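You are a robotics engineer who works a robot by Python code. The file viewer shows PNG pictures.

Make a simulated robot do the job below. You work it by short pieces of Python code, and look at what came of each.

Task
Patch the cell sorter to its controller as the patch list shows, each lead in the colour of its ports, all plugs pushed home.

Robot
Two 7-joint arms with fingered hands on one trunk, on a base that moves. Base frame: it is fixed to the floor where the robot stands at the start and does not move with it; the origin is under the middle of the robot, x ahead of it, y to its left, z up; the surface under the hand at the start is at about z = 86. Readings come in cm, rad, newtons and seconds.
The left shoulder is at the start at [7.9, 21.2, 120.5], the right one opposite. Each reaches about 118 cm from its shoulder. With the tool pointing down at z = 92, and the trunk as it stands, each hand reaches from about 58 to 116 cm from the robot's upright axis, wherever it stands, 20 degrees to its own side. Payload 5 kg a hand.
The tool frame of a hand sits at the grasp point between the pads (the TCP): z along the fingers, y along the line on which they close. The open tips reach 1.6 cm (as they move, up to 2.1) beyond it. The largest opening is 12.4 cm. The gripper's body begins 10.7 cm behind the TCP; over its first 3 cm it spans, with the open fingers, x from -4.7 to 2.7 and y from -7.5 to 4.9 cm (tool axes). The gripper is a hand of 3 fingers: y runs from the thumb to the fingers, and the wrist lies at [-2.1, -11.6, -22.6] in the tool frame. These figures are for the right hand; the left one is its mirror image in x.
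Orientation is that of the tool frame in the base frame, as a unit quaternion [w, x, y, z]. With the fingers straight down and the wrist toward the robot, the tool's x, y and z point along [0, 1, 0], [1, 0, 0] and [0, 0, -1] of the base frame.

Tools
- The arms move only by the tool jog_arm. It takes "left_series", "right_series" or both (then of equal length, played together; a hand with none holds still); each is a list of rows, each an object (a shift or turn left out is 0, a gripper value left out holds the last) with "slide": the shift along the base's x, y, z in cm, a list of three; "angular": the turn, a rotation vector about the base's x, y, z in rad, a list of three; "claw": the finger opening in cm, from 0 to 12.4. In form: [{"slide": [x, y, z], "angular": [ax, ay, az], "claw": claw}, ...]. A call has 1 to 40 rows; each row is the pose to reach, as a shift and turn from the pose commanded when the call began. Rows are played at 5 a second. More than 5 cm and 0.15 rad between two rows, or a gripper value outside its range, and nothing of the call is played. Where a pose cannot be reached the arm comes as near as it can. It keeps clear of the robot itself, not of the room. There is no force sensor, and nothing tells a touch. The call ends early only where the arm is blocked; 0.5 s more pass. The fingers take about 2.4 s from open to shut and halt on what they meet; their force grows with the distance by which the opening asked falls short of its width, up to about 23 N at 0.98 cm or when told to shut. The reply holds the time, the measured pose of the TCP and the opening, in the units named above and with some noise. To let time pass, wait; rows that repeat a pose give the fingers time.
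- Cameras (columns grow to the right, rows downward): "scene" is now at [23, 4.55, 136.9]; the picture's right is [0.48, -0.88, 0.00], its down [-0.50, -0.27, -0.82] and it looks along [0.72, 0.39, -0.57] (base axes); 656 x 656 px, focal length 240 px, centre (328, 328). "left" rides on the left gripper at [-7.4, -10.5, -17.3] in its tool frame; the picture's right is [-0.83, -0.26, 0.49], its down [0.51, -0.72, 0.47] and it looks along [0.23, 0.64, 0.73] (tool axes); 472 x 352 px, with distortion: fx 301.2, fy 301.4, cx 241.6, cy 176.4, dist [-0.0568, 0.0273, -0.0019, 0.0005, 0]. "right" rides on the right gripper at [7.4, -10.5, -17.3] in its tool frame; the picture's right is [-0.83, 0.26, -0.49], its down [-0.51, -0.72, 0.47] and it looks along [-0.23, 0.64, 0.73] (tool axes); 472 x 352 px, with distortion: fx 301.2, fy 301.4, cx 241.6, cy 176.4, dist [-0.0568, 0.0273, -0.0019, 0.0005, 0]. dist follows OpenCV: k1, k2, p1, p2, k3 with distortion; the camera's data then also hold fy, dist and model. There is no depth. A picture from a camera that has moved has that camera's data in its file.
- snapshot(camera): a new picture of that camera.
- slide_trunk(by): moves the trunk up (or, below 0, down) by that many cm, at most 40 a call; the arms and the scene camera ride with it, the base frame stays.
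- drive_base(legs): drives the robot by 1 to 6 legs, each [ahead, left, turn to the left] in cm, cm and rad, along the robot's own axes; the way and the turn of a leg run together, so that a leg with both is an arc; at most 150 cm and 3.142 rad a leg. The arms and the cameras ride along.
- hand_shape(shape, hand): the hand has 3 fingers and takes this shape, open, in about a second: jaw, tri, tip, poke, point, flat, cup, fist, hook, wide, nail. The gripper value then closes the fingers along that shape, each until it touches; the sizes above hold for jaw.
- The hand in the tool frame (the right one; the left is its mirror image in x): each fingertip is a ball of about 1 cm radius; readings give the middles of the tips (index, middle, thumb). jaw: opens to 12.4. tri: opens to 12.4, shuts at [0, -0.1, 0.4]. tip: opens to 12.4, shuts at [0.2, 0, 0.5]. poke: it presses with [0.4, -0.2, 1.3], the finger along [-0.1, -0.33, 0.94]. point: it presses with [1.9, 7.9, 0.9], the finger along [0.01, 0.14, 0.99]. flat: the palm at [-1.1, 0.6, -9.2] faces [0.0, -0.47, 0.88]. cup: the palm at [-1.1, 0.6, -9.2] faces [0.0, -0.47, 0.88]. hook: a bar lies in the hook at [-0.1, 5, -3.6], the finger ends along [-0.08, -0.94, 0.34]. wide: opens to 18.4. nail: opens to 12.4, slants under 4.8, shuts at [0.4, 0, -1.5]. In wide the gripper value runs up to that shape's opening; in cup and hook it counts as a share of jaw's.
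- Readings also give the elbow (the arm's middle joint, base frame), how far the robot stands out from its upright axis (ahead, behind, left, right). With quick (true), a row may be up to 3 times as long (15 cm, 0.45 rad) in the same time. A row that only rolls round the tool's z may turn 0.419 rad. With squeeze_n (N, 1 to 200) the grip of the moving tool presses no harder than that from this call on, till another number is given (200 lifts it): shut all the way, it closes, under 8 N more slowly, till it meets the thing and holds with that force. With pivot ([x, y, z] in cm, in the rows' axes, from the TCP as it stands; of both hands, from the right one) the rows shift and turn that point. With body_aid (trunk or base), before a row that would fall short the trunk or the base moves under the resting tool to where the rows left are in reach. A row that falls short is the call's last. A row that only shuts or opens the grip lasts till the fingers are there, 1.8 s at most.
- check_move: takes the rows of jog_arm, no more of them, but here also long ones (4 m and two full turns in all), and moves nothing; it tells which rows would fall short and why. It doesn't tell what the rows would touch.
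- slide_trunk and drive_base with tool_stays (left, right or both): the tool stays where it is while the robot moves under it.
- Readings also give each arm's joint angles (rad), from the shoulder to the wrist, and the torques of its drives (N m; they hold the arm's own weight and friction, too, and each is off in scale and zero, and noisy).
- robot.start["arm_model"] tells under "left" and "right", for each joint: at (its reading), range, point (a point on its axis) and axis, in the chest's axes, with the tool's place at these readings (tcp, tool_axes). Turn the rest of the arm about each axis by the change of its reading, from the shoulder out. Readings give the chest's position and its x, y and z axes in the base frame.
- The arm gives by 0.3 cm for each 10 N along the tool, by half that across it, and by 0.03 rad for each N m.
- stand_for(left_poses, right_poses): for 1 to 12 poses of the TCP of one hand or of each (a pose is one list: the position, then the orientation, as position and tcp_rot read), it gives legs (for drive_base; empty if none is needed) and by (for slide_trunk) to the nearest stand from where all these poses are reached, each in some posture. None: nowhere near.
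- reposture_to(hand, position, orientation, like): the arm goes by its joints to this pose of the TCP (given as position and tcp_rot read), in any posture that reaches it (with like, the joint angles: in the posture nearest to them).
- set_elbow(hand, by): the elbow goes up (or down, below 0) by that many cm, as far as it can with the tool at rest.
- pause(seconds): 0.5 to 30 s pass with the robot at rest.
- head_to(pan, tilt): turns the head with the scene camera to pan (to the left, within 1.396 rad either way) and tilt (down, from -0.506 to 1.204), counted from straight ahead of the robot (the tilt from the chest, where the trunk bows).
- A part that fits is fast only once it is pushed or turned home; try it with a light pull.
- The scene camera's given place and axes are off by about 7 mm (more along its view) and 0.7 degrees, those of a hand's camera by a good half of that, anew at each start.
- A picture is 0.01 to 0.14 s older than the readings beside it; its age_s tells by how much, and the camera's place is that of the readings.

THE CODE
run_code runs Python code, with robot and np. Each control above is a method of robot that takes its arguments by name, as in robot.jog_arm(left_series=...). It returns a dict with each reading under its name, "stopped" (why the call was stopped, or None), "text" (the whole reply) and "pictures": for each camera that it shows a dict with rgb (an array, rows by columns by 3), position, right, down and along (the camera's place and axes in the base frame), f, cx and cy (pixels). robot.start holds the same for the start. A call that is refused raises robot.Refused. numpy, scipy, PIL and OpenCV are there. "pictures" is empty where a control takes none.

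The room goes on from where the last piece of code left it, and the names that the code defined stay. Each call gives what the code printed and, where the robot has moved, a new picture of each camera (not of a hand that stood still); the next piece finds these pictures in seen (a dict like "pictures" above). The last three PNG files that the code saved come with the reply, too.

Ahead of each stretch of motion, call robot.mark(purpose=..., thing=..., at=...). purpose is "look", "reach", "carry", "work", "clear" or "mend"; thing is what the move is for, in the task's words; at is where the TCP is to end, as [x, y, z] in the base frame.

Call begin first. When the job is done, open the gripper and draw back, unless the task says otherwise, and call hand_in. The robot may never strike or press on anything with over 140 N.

Request:
begin()

```text
The code runs in /workdir/runs/start0.
clock: 0.0
left_position: [47.14, 52.68, 122.57]
left_tcp_rot: [0.0, 0.707, 0.707, 0.0]
left_finger_gap: 12.36
left_shape: jaw
left_fingertips: [[-0.91, 7.18, 0.36], [1.65, 7.08, 0.55], [0.01, -7.16, 0.18]]
left_joint angles: [0.045, 1.381, 1.246, 2.152, 1.567, -1.717, 0.405]
left_joint torques: [9.53, 32.66, 13.5, -2.27, -0.25, 1.31, -0.14]
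left_elbow: [6.66, 68.64, 114.7]
right_position: [69.61, 3.42, 127.17]
right_tcp_rot: [0.0, 0.707, 0.707, 0.001]
right_finger_gap: 12.35
right_shape: jaw
right_fingertips: [[0.88, 7.06, 0.43], [-1.58, 7.23, 0.55], [-0.01, -7.11, 0.22]]
right_joint angles: [2.356, 0.457, -1.248, 1.82, -1.869, 1.789, -1.868]
right_joint torques: [38.61, 1.88, 13.43, -4.62, -1.17, -0.24, 0.5]
right_elbow: [50.51, -39.37, 133.11]
trunk travel left (down, up): [-40.0, 16.3]
robot x, y, heading: [0.18, 0.17, 0.001]
stands out: [79.2, 27.1, 76.6, 47.5]
chest position: [6.09, -0.14, 121.5]
chest axes: [[0.8687, 0.0, -0.4954], [0.0, 1.0, 0.0], [0.4954, 0.0, 0.8687]]
head pan, tilt: [0.499, 0.606]
at 0 s; pictures: scene, right, left
```

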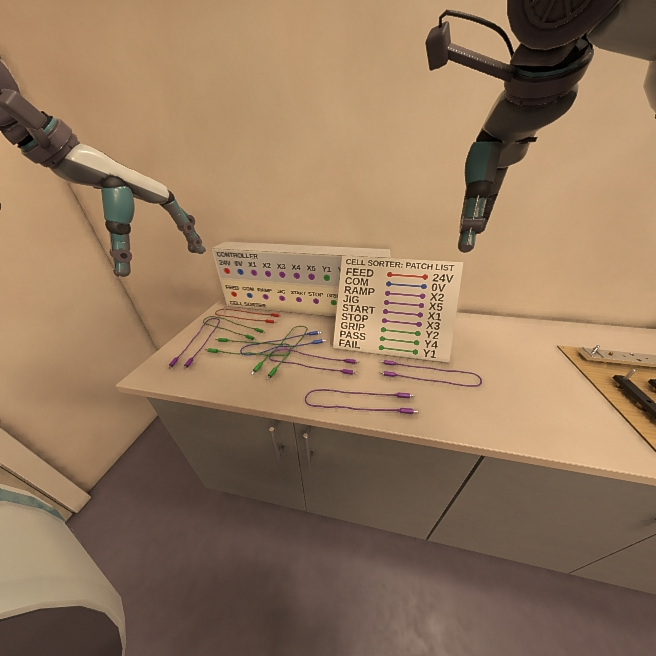

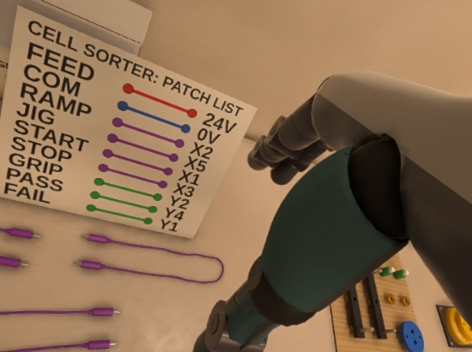

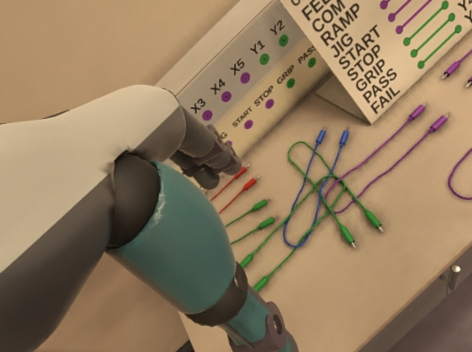

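```python
import numpy as np, cv2, os
from PIL import Image
print(robot.start.keys())
P=robot.start['pictures']
for k,v in P.items():
    print(k,{a:(b if a!='rgb' else b.shape) for a,b in v.items()})
print(robot.start['arm_model'])
def up(rgb,box=None,s=3,name='a.png'):
    im=Image.fromarray(np.asarray(rgb).astype(np.uint8))
    if box: im=im.crop(box)
    im=im.resize((int(im.width*s),int(im.height*s)),Image.LANCZOS); im.save(name)
up(P['scene']['rgb'],(130,220,510,440),4,'a.png')
up(P['left']['rgb'],None,3,'b.png')
up(P['right']['rgb'],None,3,'c.png')
```

```text
dict_keys(['stopped', 'text', 'clock', 'left_position', 'left_tcp_rot', 'left_finger_gap', 'left_shape', 'left_fingertips', 'left_joint angles', 'left_joint torques', 'left_elbow', 'right_position', 'right_tcp_rot', 'right_finger_gap', 'right_shape', 'right_fingertips', 'right_joint angles', 'right_joint torques', 'right_elbow', 'trunk travel left (down, up)', 'robot x, y, heading', 'stands out', 'chest position', 'chest axes', 'head pan, tilt', 'pictures', 'arm_model'])
scene {'position': array([ 23.  ,   4.55, 136.9 ]), 'right': array([ 0.4788, -0.8779,  0.    ]), 'down': array([-0.4998, -0.2726, -0.8221]), 'along': array([ 0.7217,  0.3937, -0.5693]), 'f': 239.9, 'cx': 328.0, 'cy': 328.0, 'age_s': 0.038, 'rgb': (656, 656, 3)}
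right {'position': array([ 59.16,  10.61, 144.5 ]), 'right': array([ 0.2627, -0.8306,  0.4911]), 'down': array([-0.7203, -0.5074, -0.4729]), 'along': array([ 0.6419, -0.2295, -0.7316]), 'f': 301.2, 'cx': 241.6, 'cy': 176.4, 'fy': 301.4, 'dist': array([-0.0568,  0.0273, -0.0019,  0.0005,  0.    ]), 'model': 'radial', 'age_s': 0.029, 'rgb': (352, 472, 3)}
left {'position': array([ 36.79,  45.5 , 139.96]), 'right': array([-0.2633, -0.8297, -0.4923]), 'down': array([-0.7199,  0.5086, -0.4723]), 'along': array([ 0.6423,  0.2299, -0.7312]), 'f': 301.2, 'cx': 241.6, 'cy': 176.4, 'fy': 301.4, 'dist': array([-0.0568,  0.0273, -0.0019,  0.0005,  0.    ]), 'model': 'radial', 'age_s': 0.047, 'rgb': (352, 472, 3)}
{'left': {'at': [0.04608, 1.38056, 1.24634, 2.15286, 1.56818, -1.71723, 0.40474], 'range': [[-1.15192, 2.96706], [-0.40143, 2.56563], [-2.56563, 2.56563], [0.03491, 2.51327], [-2.86234, 2.86234], [-2.00713, 2.00713], [-3.00197, 3.00197]], 'point': [[2.0, 12.79, 0.0], [2.0, 21.17, 0.0], [2.12, 35.27, -2.71], [3.4, 68.79, -5.64], [7.16, 66.58, 8.27], [13.93, 54.87, 35.08], [18.98, 54.86, 32.9]], 'axis': [[0.0, -1.0, 0.0], [0.9989, 0.0, 0.046], [-0.0087, -0.982, 0.1889], [0.9612, -0.0603, -0.269], [-0.2254, 0.3901, -0.8928], [-0.1562, -0.919, -0.3621], [-0.9185, 0.0003, 0.3955]], 'slides': [False, False, False, False, False, False, False], 'tcp': [35.16, 52.73, 21.23], 'tool_axes': [[0.0005, 1.0, 0.0005], [0.8686, -0.0007, 0.4955], [0.4955, 0.0002, -0.8686]]}, 'right': {'at': [2.35637, 0.45815, -1.24843, 1.81951, -1.86942, 1.78826, -1.86837], 'range': [[-1.15192, 2.96706], [-0.40143, 2.56563], [-2.56563, 2.56563], [0.03491, 2.51327], [-2.86234, 2.86234], [-2.00713, 2.00713], [-3.00197, 3.00197]], 'point': [[2.0, -12.8, 0.0], [2.0, -21.17, 0.0], [11.1, -27.52, 9.1], [32.59, -39.27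, 32.21], [33.65, -26.87, 39.81], [31.08, 1.16, 50.27], [36.13, 1.16, 48.09]], 'axis': [[0.0, -1.0, 0.0], [0.7072, 0.0, -0.707], [0.6341, -0.4422, 0.6343], [-0.7698, -0.2841, 0.5715], [-0.0858, 0.9334, 0.3484], [-0.378, 0.2931, -0.8782], [0.9186, 0.0008, -0.3952]], 'slides': [False, False, False, False, False, False, False], 'tcp': [52.31, 3.31, 36.43], 'tool_axes': [[-0.0008, 1.0, 0.0002], [0.8684, 0.0006, 0.4958], [0.4958, 0.0006, -0.8684]]}}
at 0 s; pictures: a.png, b.png, c.png
```

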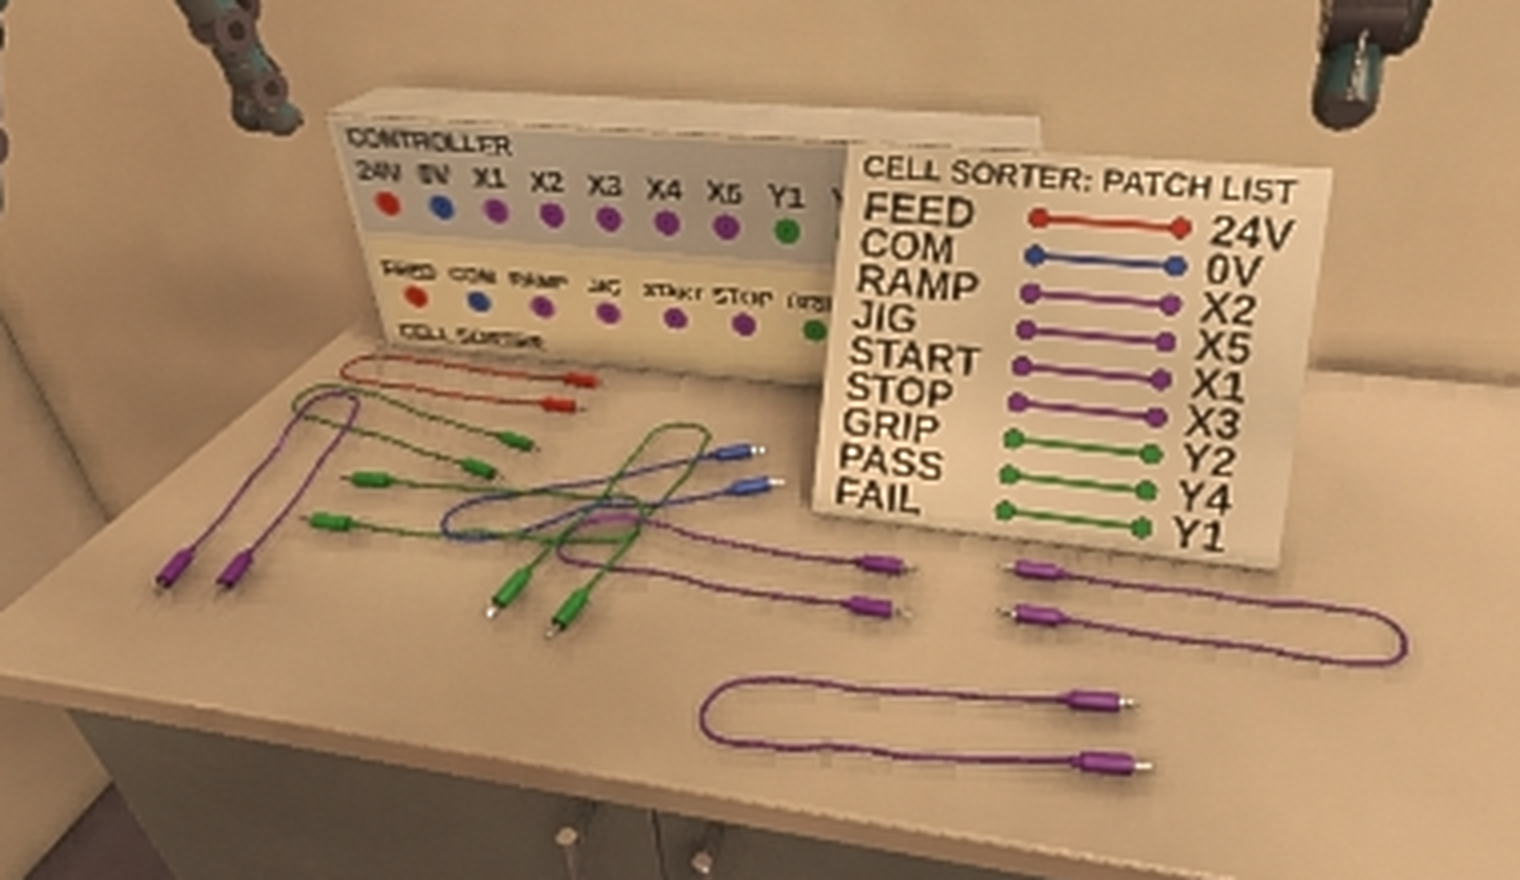

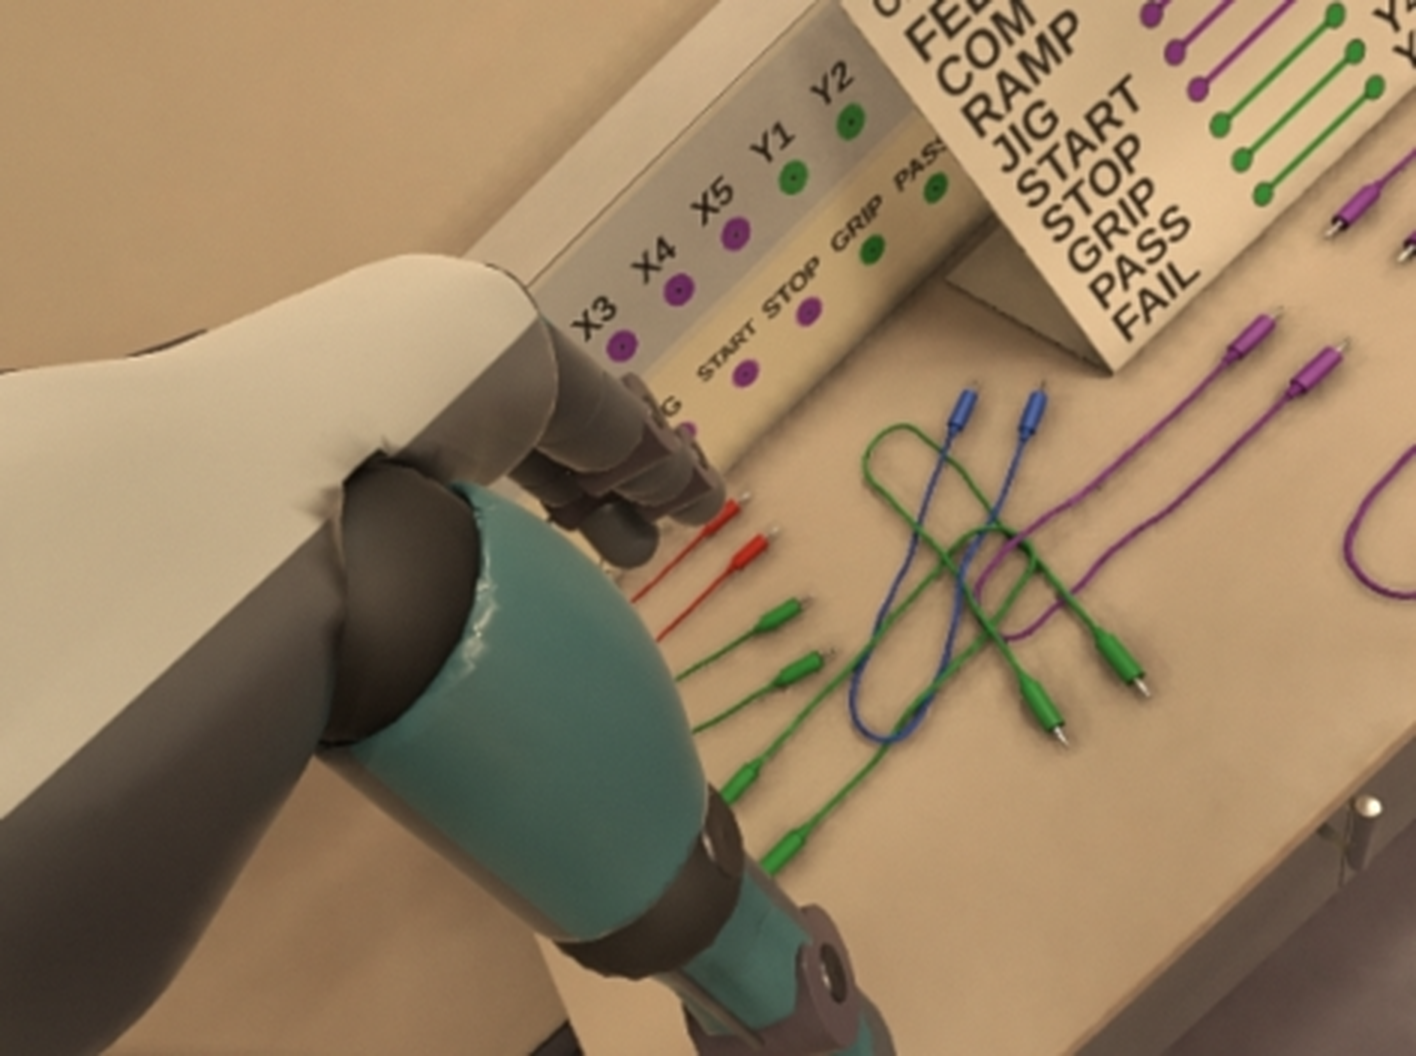

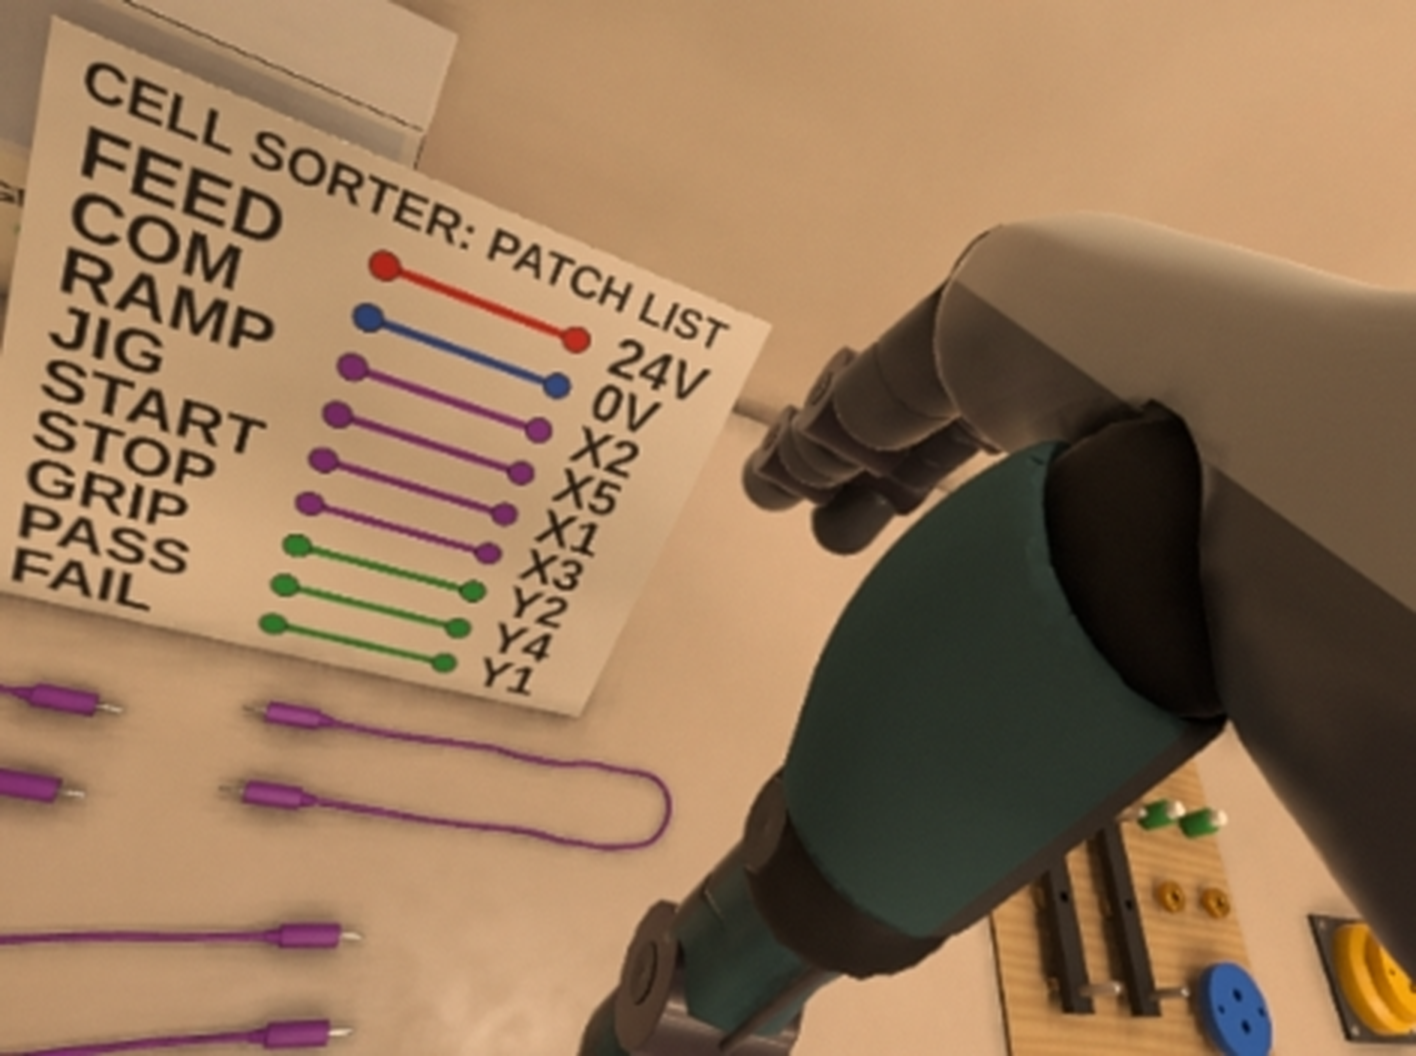

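```python
from scipy.spatial.transform import Rotation as Rot
from scipy.optimize import least_squares
np.set_printoptions(precision=2,suppress=True,linewidth=160)
def Kof(c): return np.array([[c['f'],0,c['cx']],[0,c.get('fy',c['f']),c['cy']],[0,0,1.]])
def Rof(c): return np.array([c['right'],c['down'],c['along']]).T
def ray(c,uv):
    d=np.array(c['dist'],float) if 'dist' in c else np.zeros(5)
    p=cv2.undistortPoints(np.array([[uv]],float),Kof(c),d)[0,0]
    v=Rof(c)@np.array([p[0],p[1],1]); return np.array(c['position'],float),v/np.linalg.norm(v)
def proj(c,X):
    X=np.atleast_2d(np.array(X,float))
    d=np.array(c['dist'],float) if 'dist' in c else np.zeros(5)
    q=(X-c['position'])@Rof(c)
    return cv2.projectPoints(q,np.zeros(3),np.zeros(3),Kof(c),d)[0][:,0]
def onz(c,uv,z):
    o,v=ray(c,uv); return o+v*(z-o[2])/v[2]
def tri(obs):
    A=np.zeros((3,3));b=np.zeros(3)
    for c,uv in obs:
        o,v=ray(c,uv);M=np.eye(3)-np.outer(v,v);A+=M;b+=M@o
    X=np.linalg.solve(A,b)
    return X,[float(np.round(np.linalg.norm(proj(c,X)[0]-uv),1)) for c,uv in obs]
S,L,Rr=P['scene'],P['left'],P['right']
s=lambda x,y:(130+x/4-0.5,220+y/4-0.5)
h=lambda x,y:(x/3-0.5,y/3-0.5)
for n,a,b in [('X3',(609,218),(622,346)),('X4',(666,222),(679,290)),('X5',(726,226),(736,234)),('Y1',(787,231),(793,177)),('START',(675,318),(745,373)),('STOP',(743,324),(809,311)),('GRIP',(814,330),(872,249)),('cardBL',(813,513),(1113,373)),('green',(512,587),(1041,702)),('blue',(735,453),(963,410)),('pur',(882,564),(1251,337))]:
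    print(n,*tri([(S,s(*a)),(L,h(*b))]))
for n,a,b in [('cardTL',(851,143),(53,17)),('cardTR',(1333,169),(772,325)),('cardBR',(1279,568),(581,716)),('p',(1037,570),(292,715)),('p',(1096,701),(309,936)),('panel TR back',(1041,117),(458,36))]:
    print(n,*tri([(S,s(*a)),(Rr,h(*b))]))
for n,a in [('panelBL',(388,346)),('panelB',(815,387)),('tab front',(0,672)),('tab front',(1230,878)),('tableleft',(350,335)),('tab back',(1500,385))]:
    print(n,onz(S,s(*a),86))
# ortho view
def ortho(c,x0,x1,y0,y1,z,sc=10):
    xs=np.arange(x1,x0,-1/sc);ys=np.arange(y1,y0,-1/sc)
    G=np.stack([*np.meshgrid(xs,ys,indexing='ij'),np.full((len(xs),len(ys)),z)],-1)
    uv=proj(c,G.reshape(-1,3)).reshape(len(xs),len(ys),2).astype(np.float32)
    im=cv2.remap(np.asarray(c['rgb']).astype(np.uint8),uv[...,0],uv[...,1],cv2.INTER_CUBIC)
    for x in range(int(np.ceil(x0/10)*10),int(x1),10):
        r=int((x1-x)*sc); cv2.line(im,(0,r),(12,r),(0,0,0),1); cv2.putText(im,str(x),(14,r+4),0,0.45,(0,0,0),1)
    for y in range(int(np.ceil(y0/10)*10),int(y1),10):
        r=int((y1-y)*sc); cv2.line(im,(r,0),(r,12),(0,0,0),1); cv2.putText(im,str(y),(r-10,26),0,0.45,(0,0,0),1)
    return im
Image.fromarray(ortho(S,35,125,-20,120,86.5,10)).save('a.png')
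```

```text
X3 [ 88.67  59.63 103.14] [0.6, 1.1]
X4 [ 90.04  54.23 103.32] [0.6, 1.1]
X5 [ 91.73  48.9  103.34] [0.5, 0.9]
Y1 [ 93.41  43.55 103.35] [0.6, 1.1]
START [90.37 54.3  93.36] [0.6, 1.0]
STOP [92.09 47.65 93.59] [0.6, 0.9]
GRIP [94.14 41.11 93.63] [0.5, 0.8]
cardBL [76.88 32.16 87.21] [0.1, 0.2]
green [58.42 47.41 87.54] [0.3, 0.5]
blue [80.64 41.83 87.56] [0.3, 0.5]
pur [73.3  24.48 87.81] [0.1, 0.1]
cardTL [ 92.2   37.35 112.45] [0.8, 2.7]
cardTR [102.11   2.64 113.  ] [0.9, 1.3]
cardBR [87.37 -1.84 87.65] [0.2, 0.3]
p [78.59 14.24 87.5 ] [0.5, 0.8]
p [68.17  7.17 87.73] [0.3, 0.4]
panel TR back [111.87  27.22 110.7 ] [0.0, 0.1]
panelBL [81.22 85.98 86.  ]
panelB [95.8  41.87 86.  ]
tab front [36.27 73.84 86.  ]
tab front [60.95 -2.49 86.  ]
tableleft [80.96 91.54 86.  ]
tab back [129.13 -18.45  86.  ]
at 0 s; pictures: a.png
```

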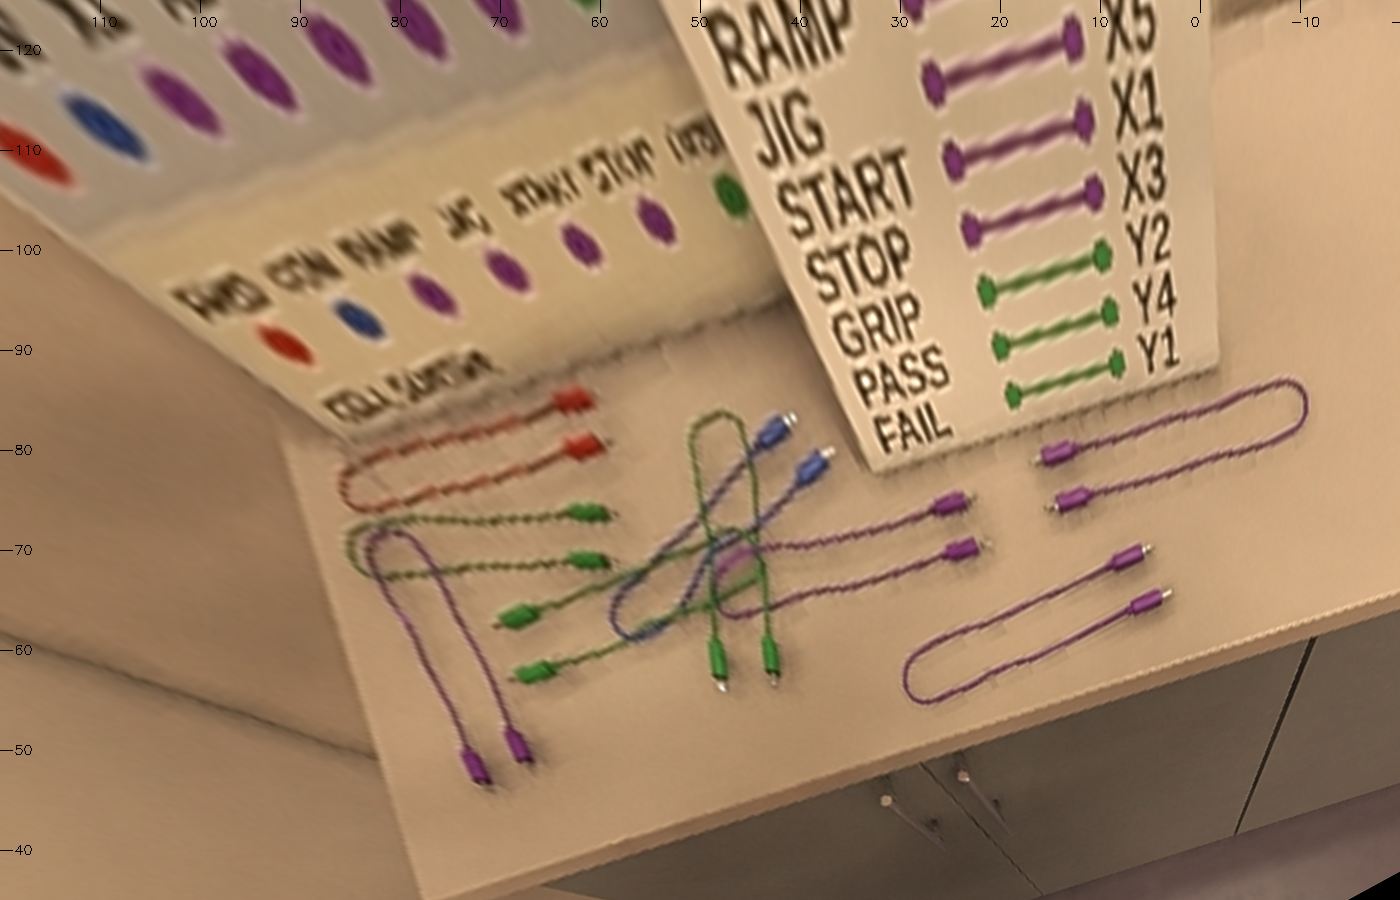

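```python
import time
C0=np.array([90.2,54.3,0]);hd=0.29
def toP(X):
    X=np.array(X,float);d=X-C0
    return np.array([d@[np.sin(hd),-np.cos(hd),0],-d@[np.cos(hd),np.sin(hd),0],X[2]])
for n,uv,z in [('floor a',(90,492),0),('floor b',(160,420),0),('floor c',(65,520),0),('floor d',(207,487),0),('floor e',(430,540),0)]:
    X=onz(S,uv,z);print(n,X,toP(X))
for uv in [(945,278),(1113,373),(985,225)]:
    X=onz(L,h(*uv),87);print(X,toP(X))
up(S['rgb'],(0,150,330,656),2.5,'a.png')
up(L['rgb'],(270,0,420,150),8,'b.png')
up(Rr['rgb'],(0,0,280,140),5,'c.png')
print([m for m in dir(robot) if not m.startswith('_')])
```

```text
floor a [ 11.51 135.04   0.  ] [-99.87  52.32   0.  ]
floor b [ 53.14 144.45   0.  ] [-96.98   9.74   0.  ]
floor c [  0.33 131.49   0.  ] [-99.66  64.04   0.  ]
floor d [41.3  85.13  0.  ] [-43.53  38.04   0.  ]
floor e [ 74.09 -18.74   0.  ] [65.39 36.32  0.  ]
[94.32 37.03 87.  ] [17.73  0.99 87.  ]
[77.08 32.09 87.  ] [17.53 18.92 87.  ]
[97.12 31.9  87.  ] [23.44 -0.22 87.  ]
['Refused', 'start']
at 0 s; pictures: a.png, b.png, c.png
```

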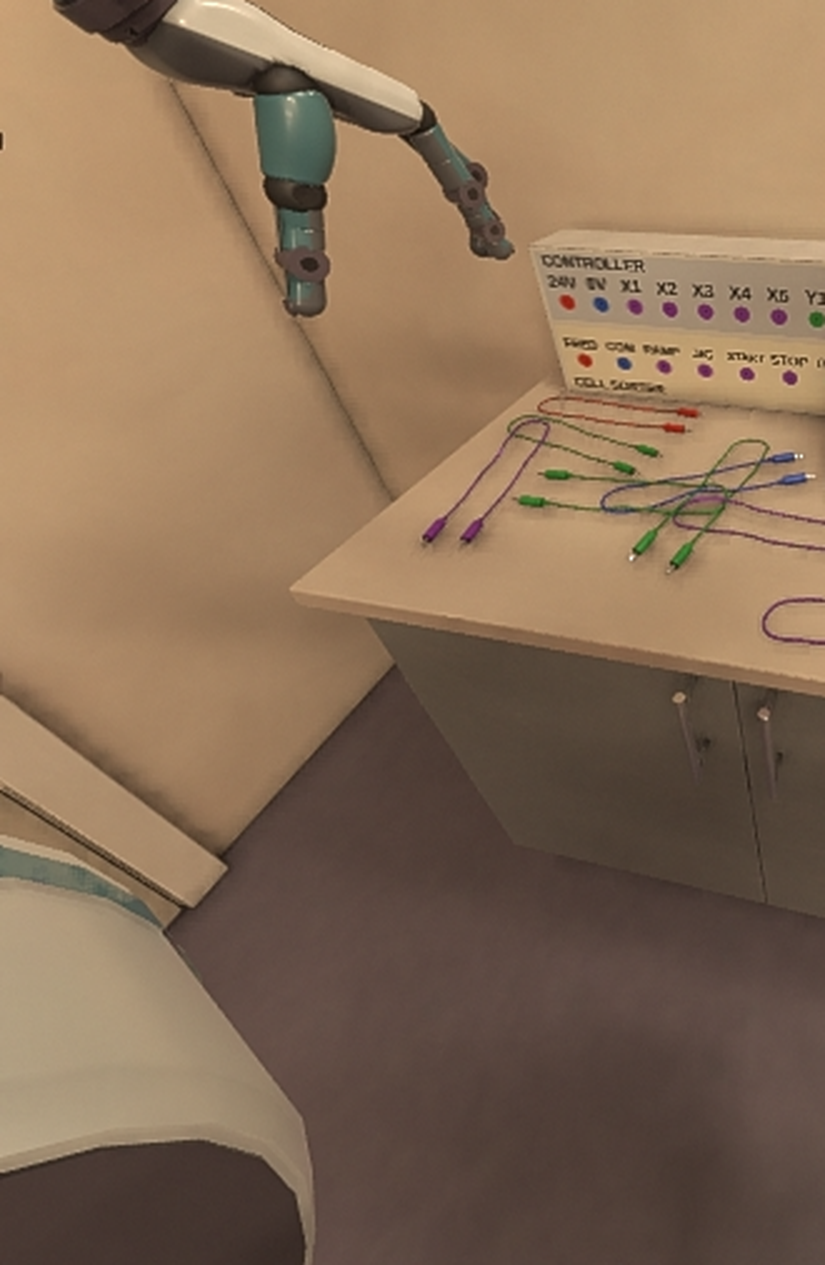

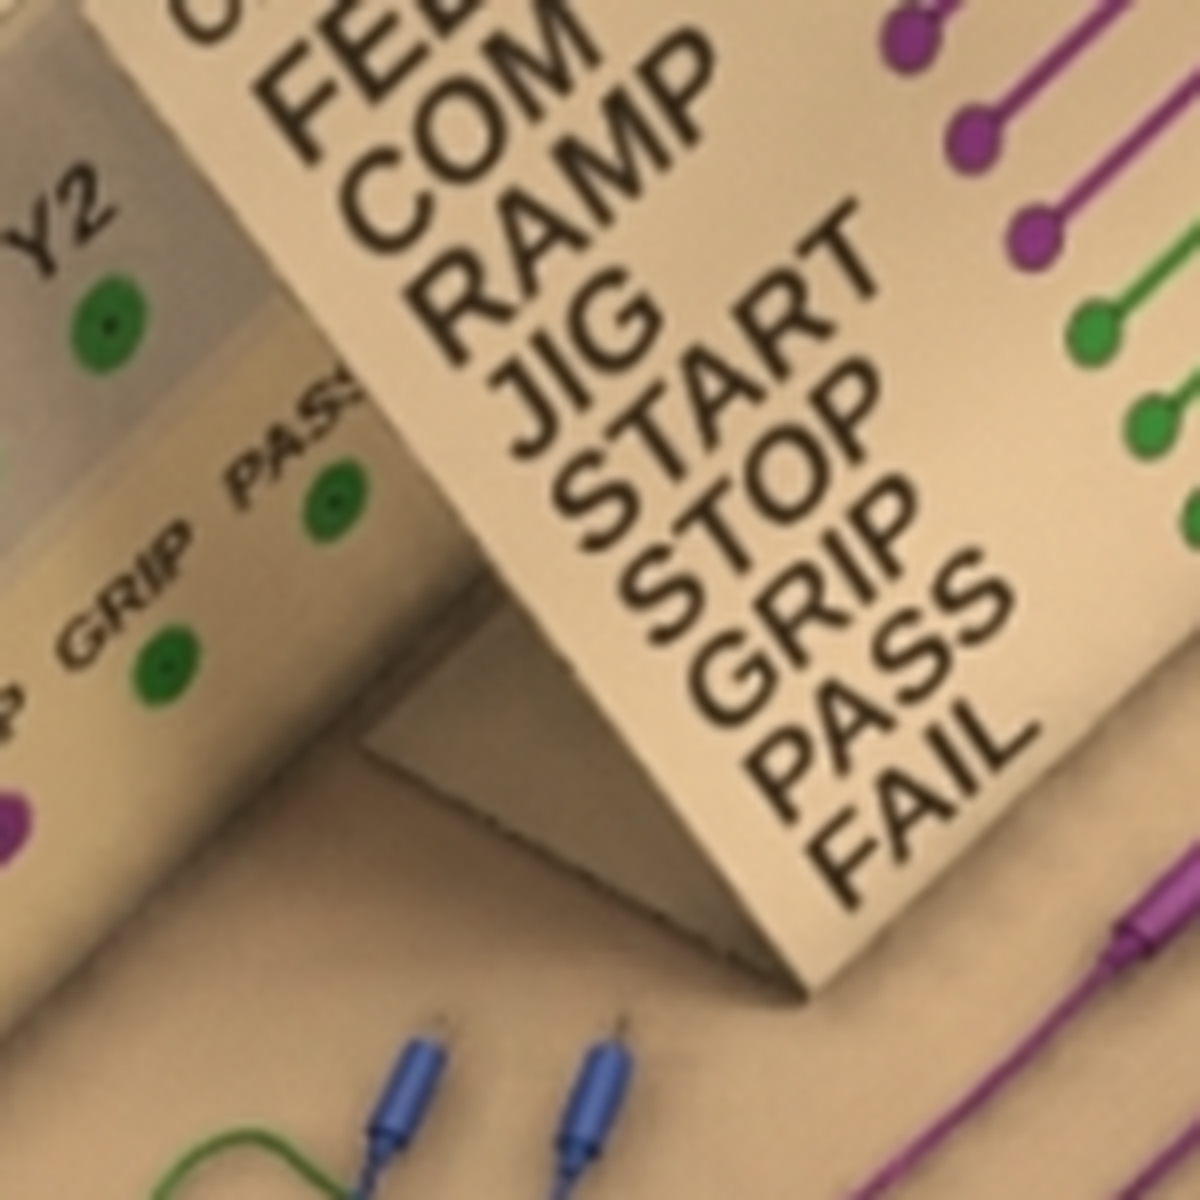

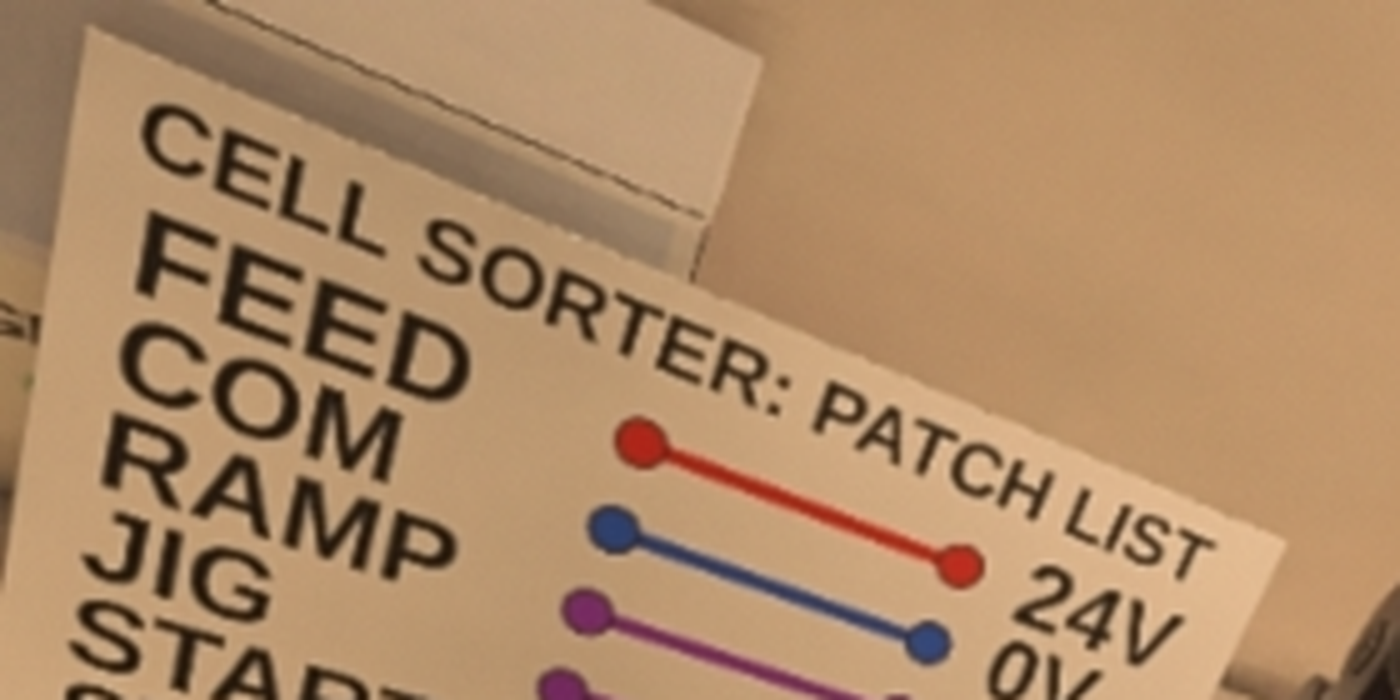

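```python
AM=robot.start['arm_model']
def rv(v): return Rot.from_rotvec(v).as_matrix()
def q2R(q): return Rot.from_quat([q[1],q[2],q[3],q[0]]).as_matrix()
def R2q(R):
    q=Rot.from_matrix(R).as_quat(); return [float(q[3]),float(q[0]),float(q[1]),float(q[2])]
def rod(a,t):
    K=np.array([[0,-a[2],a[1]],[a[2],0,-a[0]],[-a[1],a[0],0]]);return np.eye(3)+np.sin(t)*K+(1-np.cos(t))*K@K
MOD={k:dict(at=np.array(v['at']),rng=np.array(v['range']),pt=np.array(v['point']),ax=np.array(v['axis'])/np.linalg.norm(v['axis'],axis=1)[:,None],tcp=np.array(v['tcp']),R=Rot.from_matrix(np.array(v['tool_axes']).T).as_matrix()) for k,v in AM.items()}
def fk(hand,q):
    m=MOD[hand];R=np.eye(3);t=np.zeros(3);pts=[];axs=[]
    for i in range(7):
        pts.append(R@m['pt'][i]+t);axs.append(R@m['ax'][i])
        Ri=rod(m['ax'][i],q[i]-m['at'][i]);t=t+R@(m['pt'][i]-Ri@m['pt'][i]);R=R@Ri
    return R@m['tcp']+t,R@m['R'],np.array(pts),np.array(axs)
def ik(hand,p,R,q0,it=60,center=0.05):
    m=MOD[hand];q=np.array(q0,float);lo,hi=m['rng'].T;mid=(lo+hi)/2;hw=(hi-lo)/2
    for k in range(it):
        t,Rc,pts,axs=fk(hand,q)
        e=np.r_[(p-t)/30,Rot.from_matrix(R@Rc.T).as_rotvec()]
        J=np.vstack([np.cross(axs,t-pts).T/30,axs.T])
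        Ji=J.T@np.linalg.inv(J@J.T+1e-3*np.eye(6))
        n=np.linalg.norm(e)
        dq=Ji@(e*min(1,0.4/max(n,1e-9)))
        if k<it-8: dq+=(np.eye(7)-Ji@J)@(-center*8*((q-mid)/hw)**5)
        q=np.clip(q+dq,lo,hi)
    t,Rc,pts,axs=fk(hand,q)
    err=np.linalg.norm(p-t)+30*np.linalg.norm(Rot.from_matrix(R@Rc.T).as_rotvec())
    return q,err,float(np.min(np.minimum(q-lo,hi-q))),pts
def fromP(u,d,z): return C0+u*np.array([np.sin(hd),-np.cos(hd),0])-d*np.array([np.cos(hd),np.sin(hd),0])+[0,0,z]
def toolR(hand,yaw,tilt):
    a=np.array([np.cos(yaw),np.sin(yaw),0]);zz=np.array([0,0,1.])
    z=a*np.sin(tilt)-zz*np.cos(tilt);x=a*np.cos(tilt)+zz*np.sin(tilt)
    if hand=='left':x=-x
    return np.array([x,np.cross(z,x),z]).T
plugs0={'red1':((566,379),(598,382)),'red2':((543,404),(577,406)),'gA1':((503,437),(533,446)),'gA2':((464,464),(495,472)),
'gB1':((390,481),(351,479)),'gB2':((350,523),(311,520)),'gC1':((527,572),(496,603)),'gC2':((584,593),(557,624)),
'b1':((718,455),(751,451)),'b2':((733,489),(770,484)),'p1a':((190,554),(161,582)),'p1b':((248,557),(223,583)),
'p2a':((862,562),(903,567)),'p2b':((850,604),(893,610)),'p3a':((1060,572),(1016,568)),'p3b':((1060,617),(1016,613)),'p4a':((1072,700),(1120,703)),'p4b':((1080,762),(1135,765))}
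PL={}
for k,(a,b) in plugs0.items():
    A,B=onz(S,s(*a),87.4),onz(S,s(*b),87.4);yaw=np.arctan2(*(B-A)[[1,0]])
    PL[k]=((A+B)/2,yaw);print(k,toP((A+B)/2),round(np.degrees((yaw-hd+np.pi)%(2*np.pi)-np.pi)),round(np.linalg.norm(B-A),1))
for uv in [(557,346),(656,450),(580,350),(615,378)]: print(toP(onz(S,uv,87)))
r=robot.snapshot(camera='scene');print({k:v for k,v in r.items() if k!='pictures'})
```

```text
red1 [-8.77  3.98 87.4 ] -88 3.3
red2 [-9.09  8.59 87.4 ] -84 3.3
gA1 [-10.36  14.99  87.4 ] -103 3.3
gA2 [-11.86  19.37  87.4 ] -99 3.2
gB1 [-20.09  22.86  87.4 ] 97 3.4
gB2 [-20.15  28.45  87.4 ] 95 3.3
gC1 [-2.61 32.4  87.4 ] 167 3.6
gC2 [ 2.49 33.52 87.4 ] 169 3.4
b1 [ 9.09 12.66 87.4 ] -66 2.9
b2 [11.72 17.01 87.4 ] -66 3.2
p1a [-28.33  35.72  87.4 ] -178 3.1
p1b [-23.76  34.98  87.4 ] -178 2.9
p2a [23.76 24.29 87.4 ] -88 3.1
p2b [23.58 28.91 87.4 ] -89 3.1
p3a [35.28 22.46 87.4 ] 94 3.2
p3b [35.3  27.24 87.4 ] 95 3.1
p4a [38.99 34.34 87.4 ] -83 3.0
p4b [39.46 39.05 87.4 ] -82 3.3
[89.48  2.65 87.  ]
[90.45 37.94 87.  ]
[95.6   3.44 87.  ]
[97.45 15.51 87.  ]
{'stopped': None, 'text': 'taken', 'taken': ''}
at 0 s; pictures: none, as the robot has not moved
```

```python
print(r['pictures'].keys(), {a:b for a,b in r['pictures']['scene'].items() if a!='rgb'})
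Rch0=np.array(robot.start['chest axes']).T; pch0=np.array([5.95,0,121.5])
def chestOf(u0,d0,dz=0,dh=0):
    Rb=rv([0,0,hd+dh]);return fromP(u0,d0,dz)+Rb@pch0,Rb@Rch0
UL=dict(zip(['FEED','COM','RAMP','JIG','START','STOP','GRIP','PASS','FAIL'],(np.arange(9)-4)*6.85))
UU=dict(zip(['24V','0V','X1','X2','X3','X4','X5','Y1','Y2','Y3','Y4'],(np.arange(11)-5)*5.6))
q0={k:np.array(robot.start[k+'_joint angles']) for k in ['left','right']}
def mirror(q): return q*np.array([1,1,-1,1,-1,-1,-1])
rng=np.random.default_rng(0)
def best(hand,p,R,ch,seeds):
    pc,Rc=ch;out=[]
    for q in seeds:
        q,e,mg,pts=ik(hand,Rc.T@(p-pc),Rc.T@R,q,it=40);out.append((e>0.3,-mg,e,q,pts))
    out.sort(key=lambda t:t[:2]);return out[0]
t0=time.time()
for (u0,d0) in [(0,90),(10,90),(10,83)]:
    ch=chestOf(u0,d0);print('stand',u0,d0)
    for hand in ['left','right']:
        seeds=[q0[hand]]
        txt=''
        for n,u,z in [('FEED',-27.4,93.5),('START',0,93.5),('FAIL',27.4,93.5),('Y4',28,103.3)]:
            b=best(hand,fromP(u,2.5,z),toolR(hand,hd,0.7),ch,seeds);txt+=f' {n}:{b[2]:.1f}/{-b[1]:.2f}'
        for k,(c,yaw) in PL.items():
            b=best(hand,c,toolR(hand,yaw,0.7),ch,seeds);txt+=f' {k}:{b[2]:.1f}/{-b[1]:.2f}'
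        print(hand,txt)
print(time.time()-t0)
```

```text
dict_keys(['scene']) {'position': array([ 23.  ,   4.55, 136.9 ]), 'right': array([ 0.48, -0.88,  0.  ]), 'down': array([-0.5 , -0.27, -0.82]), 'along': array([ 0.72,  0.39, -0.57]), 'f': 239.9, 'cx': 328.0, 'cy': 328.0, 'age_s': 0.038}
stand 0 90
left  FEED:0.0/0.04 START:32.1/0.00 FAIL:67.8/0.00 Y4:66.3/0.00 red1:0.0/0.15 red2:0.0/0.24 gA1:0.0/0.30 gA2:0.0/0.37 gB1:16.0/0.00 gB2:10.3/0.00 gC1:2.1/0.00 gC2:6.7/0.00 b1:5.9/0.00 b2:9.1/0.00 p1a:0.0/0.28 p1b:0.0/0.25 p2a:20.8/0.00 p2b:19.8/0.00 p3a:86.7/0.00 p3b:83.2/0.00 p4a:55.6/0.00 p4b:60.3/0.00
right  FEED:2.4/0.00 START:0.0/0.34 FAIL:0.0/0.41 Y4:0.0/0.35 red1:40.1/0.03 red2:19.7/0.00 gA1:68.1/0.00 gA2:62.3/0.02 gB1:0.0/0.31 gB2:0.0/0.19 gC1:10.1/0.00 gC2:11.3/0.00 b1:0.0/0.04 b2:0.0/0.08 p1a:12.2/0.00 p1b:12.5/0.00 p2a:0.0/0.09 p2b:0.0/0.11 p3a:0.0/0.16 p3b:0.0/0.10 p4a:0.0/0.06 p4b:0.0/0.06
stand 10 90
left  FEED:0.0/0.11 START:15.8/0.00 FAIL:56.0/0.00 Y4:54.8/0.00 red1:0.0/0.27 red2:0.0/0.34 gA1:0.0/0.23 gA2:0.0/0.36 gB1:6.6/0.00 gB2:2.4/0.00 gC1:0.0/0.11 gC2:0.0/0.06 b1:0.0/0.12 b2:0.0/0.09 p1a:0.0/0.28 p1b:0.0/0.27 p2a:2.2/0.00 p2b:1.0/0.00 p3a:74.0/0.00 p3b:70.2/0.00 p4a:35.6/0.00 p4b:39.8/0.00
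right  FEED:35.7/0.00 START:0.0/0.31 FAIL:0.0/0.37 Y4:0.0/0.32 red1:26.0/0.00 red2:95.5/0.00 gA1:69.9/0.00 gA2:69.6/0.05 gB1:0.0/0.26 gB2:0.0/0.16 gC1:7.9/0.00 gC2:8.9/0.00 b1:0.9/0.00 b2:0.0/0.03 p1a:13.8/0.00 p1b:13.3/0.00 p2a:0.0/0.09 p2b:0.0/0.13 p3a:0.0/0.53 p3b:0.0/0.42 p4a:0.0/0.12 p4b:0.0/0.13
stand 10 83
left  FEED:0.0/0.04 START:8.6/0.00 FAIL:50.9/0.00 Y4:48.9/0.00 red1:0.0/0.36 red2:0.0/0.36 gA1:0.0/0.36 gA2:0.0/0.45 gB1:1.6/0.00 gB2:0.0/0.01 gC1:0.0/0.19 gC2:0.0/0.14 b1:0.0/0.15 b2:0.0/0.12 p1a:0.0/0.33 p1b:0.0/0.32 p2a:1.5/0.00 p2b:1.4/0.00 p3a:68.8/0.00 p3b:65.7/0.00 p4a:40.0/0.00 p4b:46.6/0.00
right  FEED:23.2/0.00 START:0.0/0.28 FAIL:0.0/0.30 Y4:0.0/0.25 red1:44.3/0.12 red2:27.5/0.00 gA1:59.4/0.00 gA2:62.7/0.07 gB1:0.0/0.17 gB2:0.0/0.08 gC1:4.2/0.00 gC2:5.5/0.00 b1:0.0/0.04 b2:0.0/0.09 p1a:8.6/0.00 p1b:8.4/0.00 p2a:0.0/0.15 p2b:0.0/0.18 p3a:0.0/0.37 p3b:0.0/0.27 p4a:0.0/0.14 p4b:0.0/0.15
2.2255501747131348
at 0 s; pictures: none, as the robot has not moved
```

```python
def seedsOf(hand,n=8):
    lo,hi=MOD[hand]['rng'].T
    return [q0[hand]]+[lo+(hi-lo)*(0.15+0.7*rng.random(7)) for _ in range(n)]
t0=time.time()
for (u0,d0) in [(10,85)]:
    ch=chestOf(u0,d0);print('stand',u0,d0)
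    for hand in ['left','right']:
        seeds=seedsOf(hand,10)
        for n,u,z in [('FEED',-27.4,93.5),('JIG',-7,93.5),('START',0,93.5),('FAIL',27.4,93.5),('Y4',28,103.3)]:
            b=best(hand,fromP(u,2.5,z),toolR(hand,hd,0.7),ch,seeds);print(hand,f' {n}:{b[2]:.1f}/{-b[1]:.2f}',b[3],toP(ch[0]+ch[1]@b[4][3]),toP(ch[0]+ch[1]@b[4][5]))
        for k in ['red1','gA1','gB1','gC1','b1','p1a','p2a','p3a','p4a']:
            c,yaw=PL[k]
            b=best(hand,c,toolR(hand,yaw,0.7),ch,seeds);print(hand,f' {k}:{b[2]:.1f}/{-b[1]:.2f}',b[3],toP(ch[0]+ch[1]@b[4][3]),toP(ch[0]+ch[1]@b[4][5]))
print(time.time()-t0)
```

```text
stand 10 85
left  FEED:0.0/0.35 [ 2.13  0.95 -1.87  1.89 -2.51  1.59 -0.28] [-48.14  46.74 120.73] [-15.82  18.66 109.37]
left  JIG:0.0/0.27 [ 2.22  0.55 -1.98  1.83 -2.3   1.74  0.  ] [-33.56  35.1  124.77] [  4.58  18.66 109.37]
left  START:0.0/0.26 [ 2.25  0.4  -2.02  1.77 -2.21  1.75  0.08] [-26.93  32.39 126.43] [ 11.58  18.66 109.37]
left  FAIL:0.0/0.20 [ 2.2  -0.15 -1.98  1.29 -2.03  1.8   0.09] [ -0.9   30.62 124.49] [ 38.98  18.66 109.37]
left  Y4:0.0/0.22 [ 2.39 -0.16 -2.    1.3  -1.85  1.79  0.04] [ -0.21  32.32 133.04] [ 39.58  18.66 119.17]
left  red1:0.0/0.77 [ 0.98  0.5  -0.19  1.74  0.94 -1.22  0.59] [-33.56  55.16  84.32] [-24.48  16.16 103.27]
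left  gA1:0.0/0.63 [ 0.89  0.8  -0.3   1.89  1.34 -1.1   0.45] [-44.8   61.76  90.03] [-28.69  22.67 103.27]
left  gB1:0.0/0.04 [ 2.2   0.59 -2.11  1.56  1.97 -1.96 -1.85] [-35.02  35.77 123.1 ] [ -5.55   9.3  103.27]
left  gC1:0.0/0.62 [ 1.97  0.8  -1.77  1.72 -0.77  1.39  2.32] [-42.86  41.66 115.44] [-10.37  14.1  103.28]
left  b1:0.0/0.40 [ 0.84  0.23 -0.4   2.11  0.17 -1.4   1.2 ] [-20.62  59.55  76.96] [ -1.02  29.77 103.27]
left  p1a:0.0/0.43 [ 1.81  1.26 -1.59  1.68 -0.81  1.58  2.17] [-55.54  59.78 115.45] [-40.43  19.96 103.28]
left  p2a:0.0/0.32 [ 0.9   0.27 -0.7   2.2   0.32 -1.36  1.21] [-21.76  57.49  78.12] [  7.95  36.34 103.27]
left  p3a:70.2/0.00 [-1.09  2.57  1.26  1.31  2.32 -1.83 -1.3 ] [-34.36  35.41 117.68] [ -9.06   1.97 103.38]
left  p4a:0.0/0.34 [ 0.82 -0.01 -1.    2.17 -0.15 -1.52  1.4 ] [-7.48 61.05 75.53] [ 24.46  47.9  103.28]
right  FEED:26.1/0.00 [ 2.04 -0.4  -1.9   0.59 -2.15  1.8  -0.16] [  9.35  34.72 117.18] [-24.43   7.3  108.83]
right  JIG:0.0/0.24 [ 2.26 -0.16 -2.05  1.3  -1.95  1.75  0.12] [ 20.29  31.   126.67] [-18.59  18.64 109.36]
right  START:0.0/0.28 [ 2.29 -0.03 -2.08  1.46 -1.97  1.72  0.16] [ 26.63  30.24 128.55] [-11.59  18.64 109.36]
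right  FAIL:0.0/0.32 [ 2.29  0.54 -2.07  1.84 -2.26  1.69  0.04] [ 52.9   35.07 127.19] [ 15.81  18.64 109.37]
right  Y4:0.0/0.27 [ 2.41  0.58 -2.01  1.87 -2.16  1.74 -0.06] [ 54.5   37.09 132.28] [ 16.41  18.64 119.17]
right  red1:48.5/0.20 [ 2.42  0.21 -1.9   1.92 -0.94  1.81  1.75] [ 37.63  31.96 134.73] [ -4.3   30.5  120.48]
right  gA1:58.2/0.00 [ 1.76 -0.17 -1.3   0.67 -1.2   1.99 -3.  ] [ 19.72  32.98 106.2 ] [ -9.7    0.14 101.83]
right  gB1:0.0/0.60 [ 1.39  0.24 -1.22  1.92  0.43 -1.14  1.59] [39.2  40.4  90.95] [ -2.58  32.28 103.26]
right  gC1:0.0/0.72 [ 1.4   0.45 -1.05  1.78  1.74 -1.29 -0.02] [49.1  41.81 93.69] [ 12.23  19.18 103.27]
right  b1:0.0/0.02 [ 2.18 -0.11 -2.18  1.1  -1.2   1.99  0.91] [ 22.98  30.11 122.94] [-10.37   8.58 103.26]
right  p1a:0.0/0.31 [ 1.58 -0.09 -1.27  1.3   1.78 -1.27 -0.16] [23.61 35.5  98.25] [-17.28  19.2  103.27]
right  p2a:0.0/0.13 [ 2.23  0.28 -2.15  1.56 -1.03  1.88  1.36] [ 41.5   30.71 125.25] [  7.26  13.18 103.26]
right  p3a:0.0/0.41 [-0.37  1.97  0.32  2.1   0.43 -0.01  2.01] [ 74.76  59.82 130.23] [ 52.25  32.82 103.26]
right  p4a:0.0/0.13 [ 2.27  0.64 -2.19  2.   -1.25  1.87  1.39] [ 57.56  37.59 125.63] [ 21.47  24.93 103.26]
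5.011894702911377
at 0 s; pictures: none, as the robot has not moved
```

```python
LOG=[]
def show(r):
    for k in ['stopped','clock','left_position','left_tcp_rot','left_finger_gap','left_joint angles','right_position','right_tcp_rot','right_finger_gap','right_joint angles','robot x, y, heading','chest position','stands out']:
        if k in r: print(k,r[k],end='; ')
    print()
tg=fromP(8,86,0)[:2]-np.array([0.1,0.1]);th=hd
V=np.array([[np.sin(th),-(1-np.cos(th))],[1-np.cos(th),np.sin(th)]])/th
a,l=np.linalg.solve(V,tg);print(a,l)
robot.mark(purpose='reach',thing='stand square in front of the patch panel',at=[float(x) for x in fromP(4.6,16.4,127)])
r=robot.drive_base(legs=[[float(a),float(l),th]]);show(r);LOG.append(r)
robot.mark(purpose='look',thing='patch panel and leads',at=[float(x) for x in r['right_position']])
r=robot.head_to(pan=-0.05,tilt=0.62);show(r);LOG.append(r)
print(r['text'])
```

```text
13.090225476792455 20.341260250685743
stopped None; clock 2.9; left_position [40.23, 85.87, 122.42]; left_tcp_rot [0.0, 0.599, 0.8, 0.001]; left_finger_gap 12.36; left_joint angles [0.045, 1.381, 1.246, 2.152, 1.567, -1.717, 0.405]; right_position [75.81, 44.93, 127.12]; right_tcp_rot [-0.001, 0.599, 0.801, 0.0]; right_finger_gap 12.37; right_joint angles [2.356, 0.457, -1.248, 1.82, -1.869, 1.789, -1.868]; robot x, y, heading [9.67, 22.21, 0.287]; chest position [15.89, 23.83, 121.46]; stands out [79.2, 27.1, 76.7, 47.4]; 
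stopped None; clock 4.2; left_position [40.15, 85.81, 122.61]; left_tcp_rot [0.0, 0.599, 0.8, 0.001]; left_finger_gap 12.36; left_joint angles [0.045, 1.381, 1.246, 2.152, 1.567, -1.717, 0.405]; right_position [75.75, 44.89, 127.27]; right_tcp_rot [-0.001, 0.599, 0.801, 0.0]; right_finger_gap 12.37; right_joint angles [2.356, 0.457, -1.248, 1.82, -1.869, 1.789, -1.868]; robot x, y, heading [9.67, 22.22, 0.287]; chest position [15.84, 23.57, 121.44]; stands out [79.2, 27.1, 76.6, 47.5]; 
clock: 4.2
left_position: [40.15, 85.81, 122.61]
left_tcp_rot: [0.0, 0.599, 0.8, 0.001]
left_finger_gap: 12.36
left_shape: jaw
left_fingertips: [[-0.91, 7.18, 0.36], [1.65, 7.08, 0.55], [0.01, -7.16, 0.18]]
left_joint angles: [0.045, 1.381, 1.246, 2.152, 1.567, -1.717, 0.405]
left_joint torques: [9.3, 32.1, 13.57, -1.7, -0.26, 1.37, -0.19]
left_elbow: [-3.45, 89.75, 114.59]
right_position: [75.75, 44.89, 127.27]
right_tcp_rot: [-0.001, 0.599, 0.801, 0.0]
right_finger_gap: 12.37
right_shape: jaw
right_fingertips: [[0.88, 7.06, 0.43], [-1.58, 7.23, 0.55], [-0.01, -7.11, 0.22]]
right_joint angles: [2.356, 0.457, -1.248, 1.82, -1.869, 1.789, -1.868]
right_joint torques: [38.86, 2.2, 13.61, -3.5, -1.17, -0.28, 0.52]
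right_elbow: [69.5, -1.24, 133.4]
trunk travel left (down, up): [-40.0, 16.3]
robot x, y, heading: [9.67, 22.22, 0.287]
stands out: [79.2, 27.1, 76.6, 47.5]
chest position: [15.84, 23.57, 121.44]
chest axes: [[0.833, 0.2463, -0.4954], [-0.2835, 0.959, 0.0], [0.4751, 0.1404, 0.8687]]
head pan, tilt: [-0.049, 0.618]
at 4 s; pictures: scene, right, left
```

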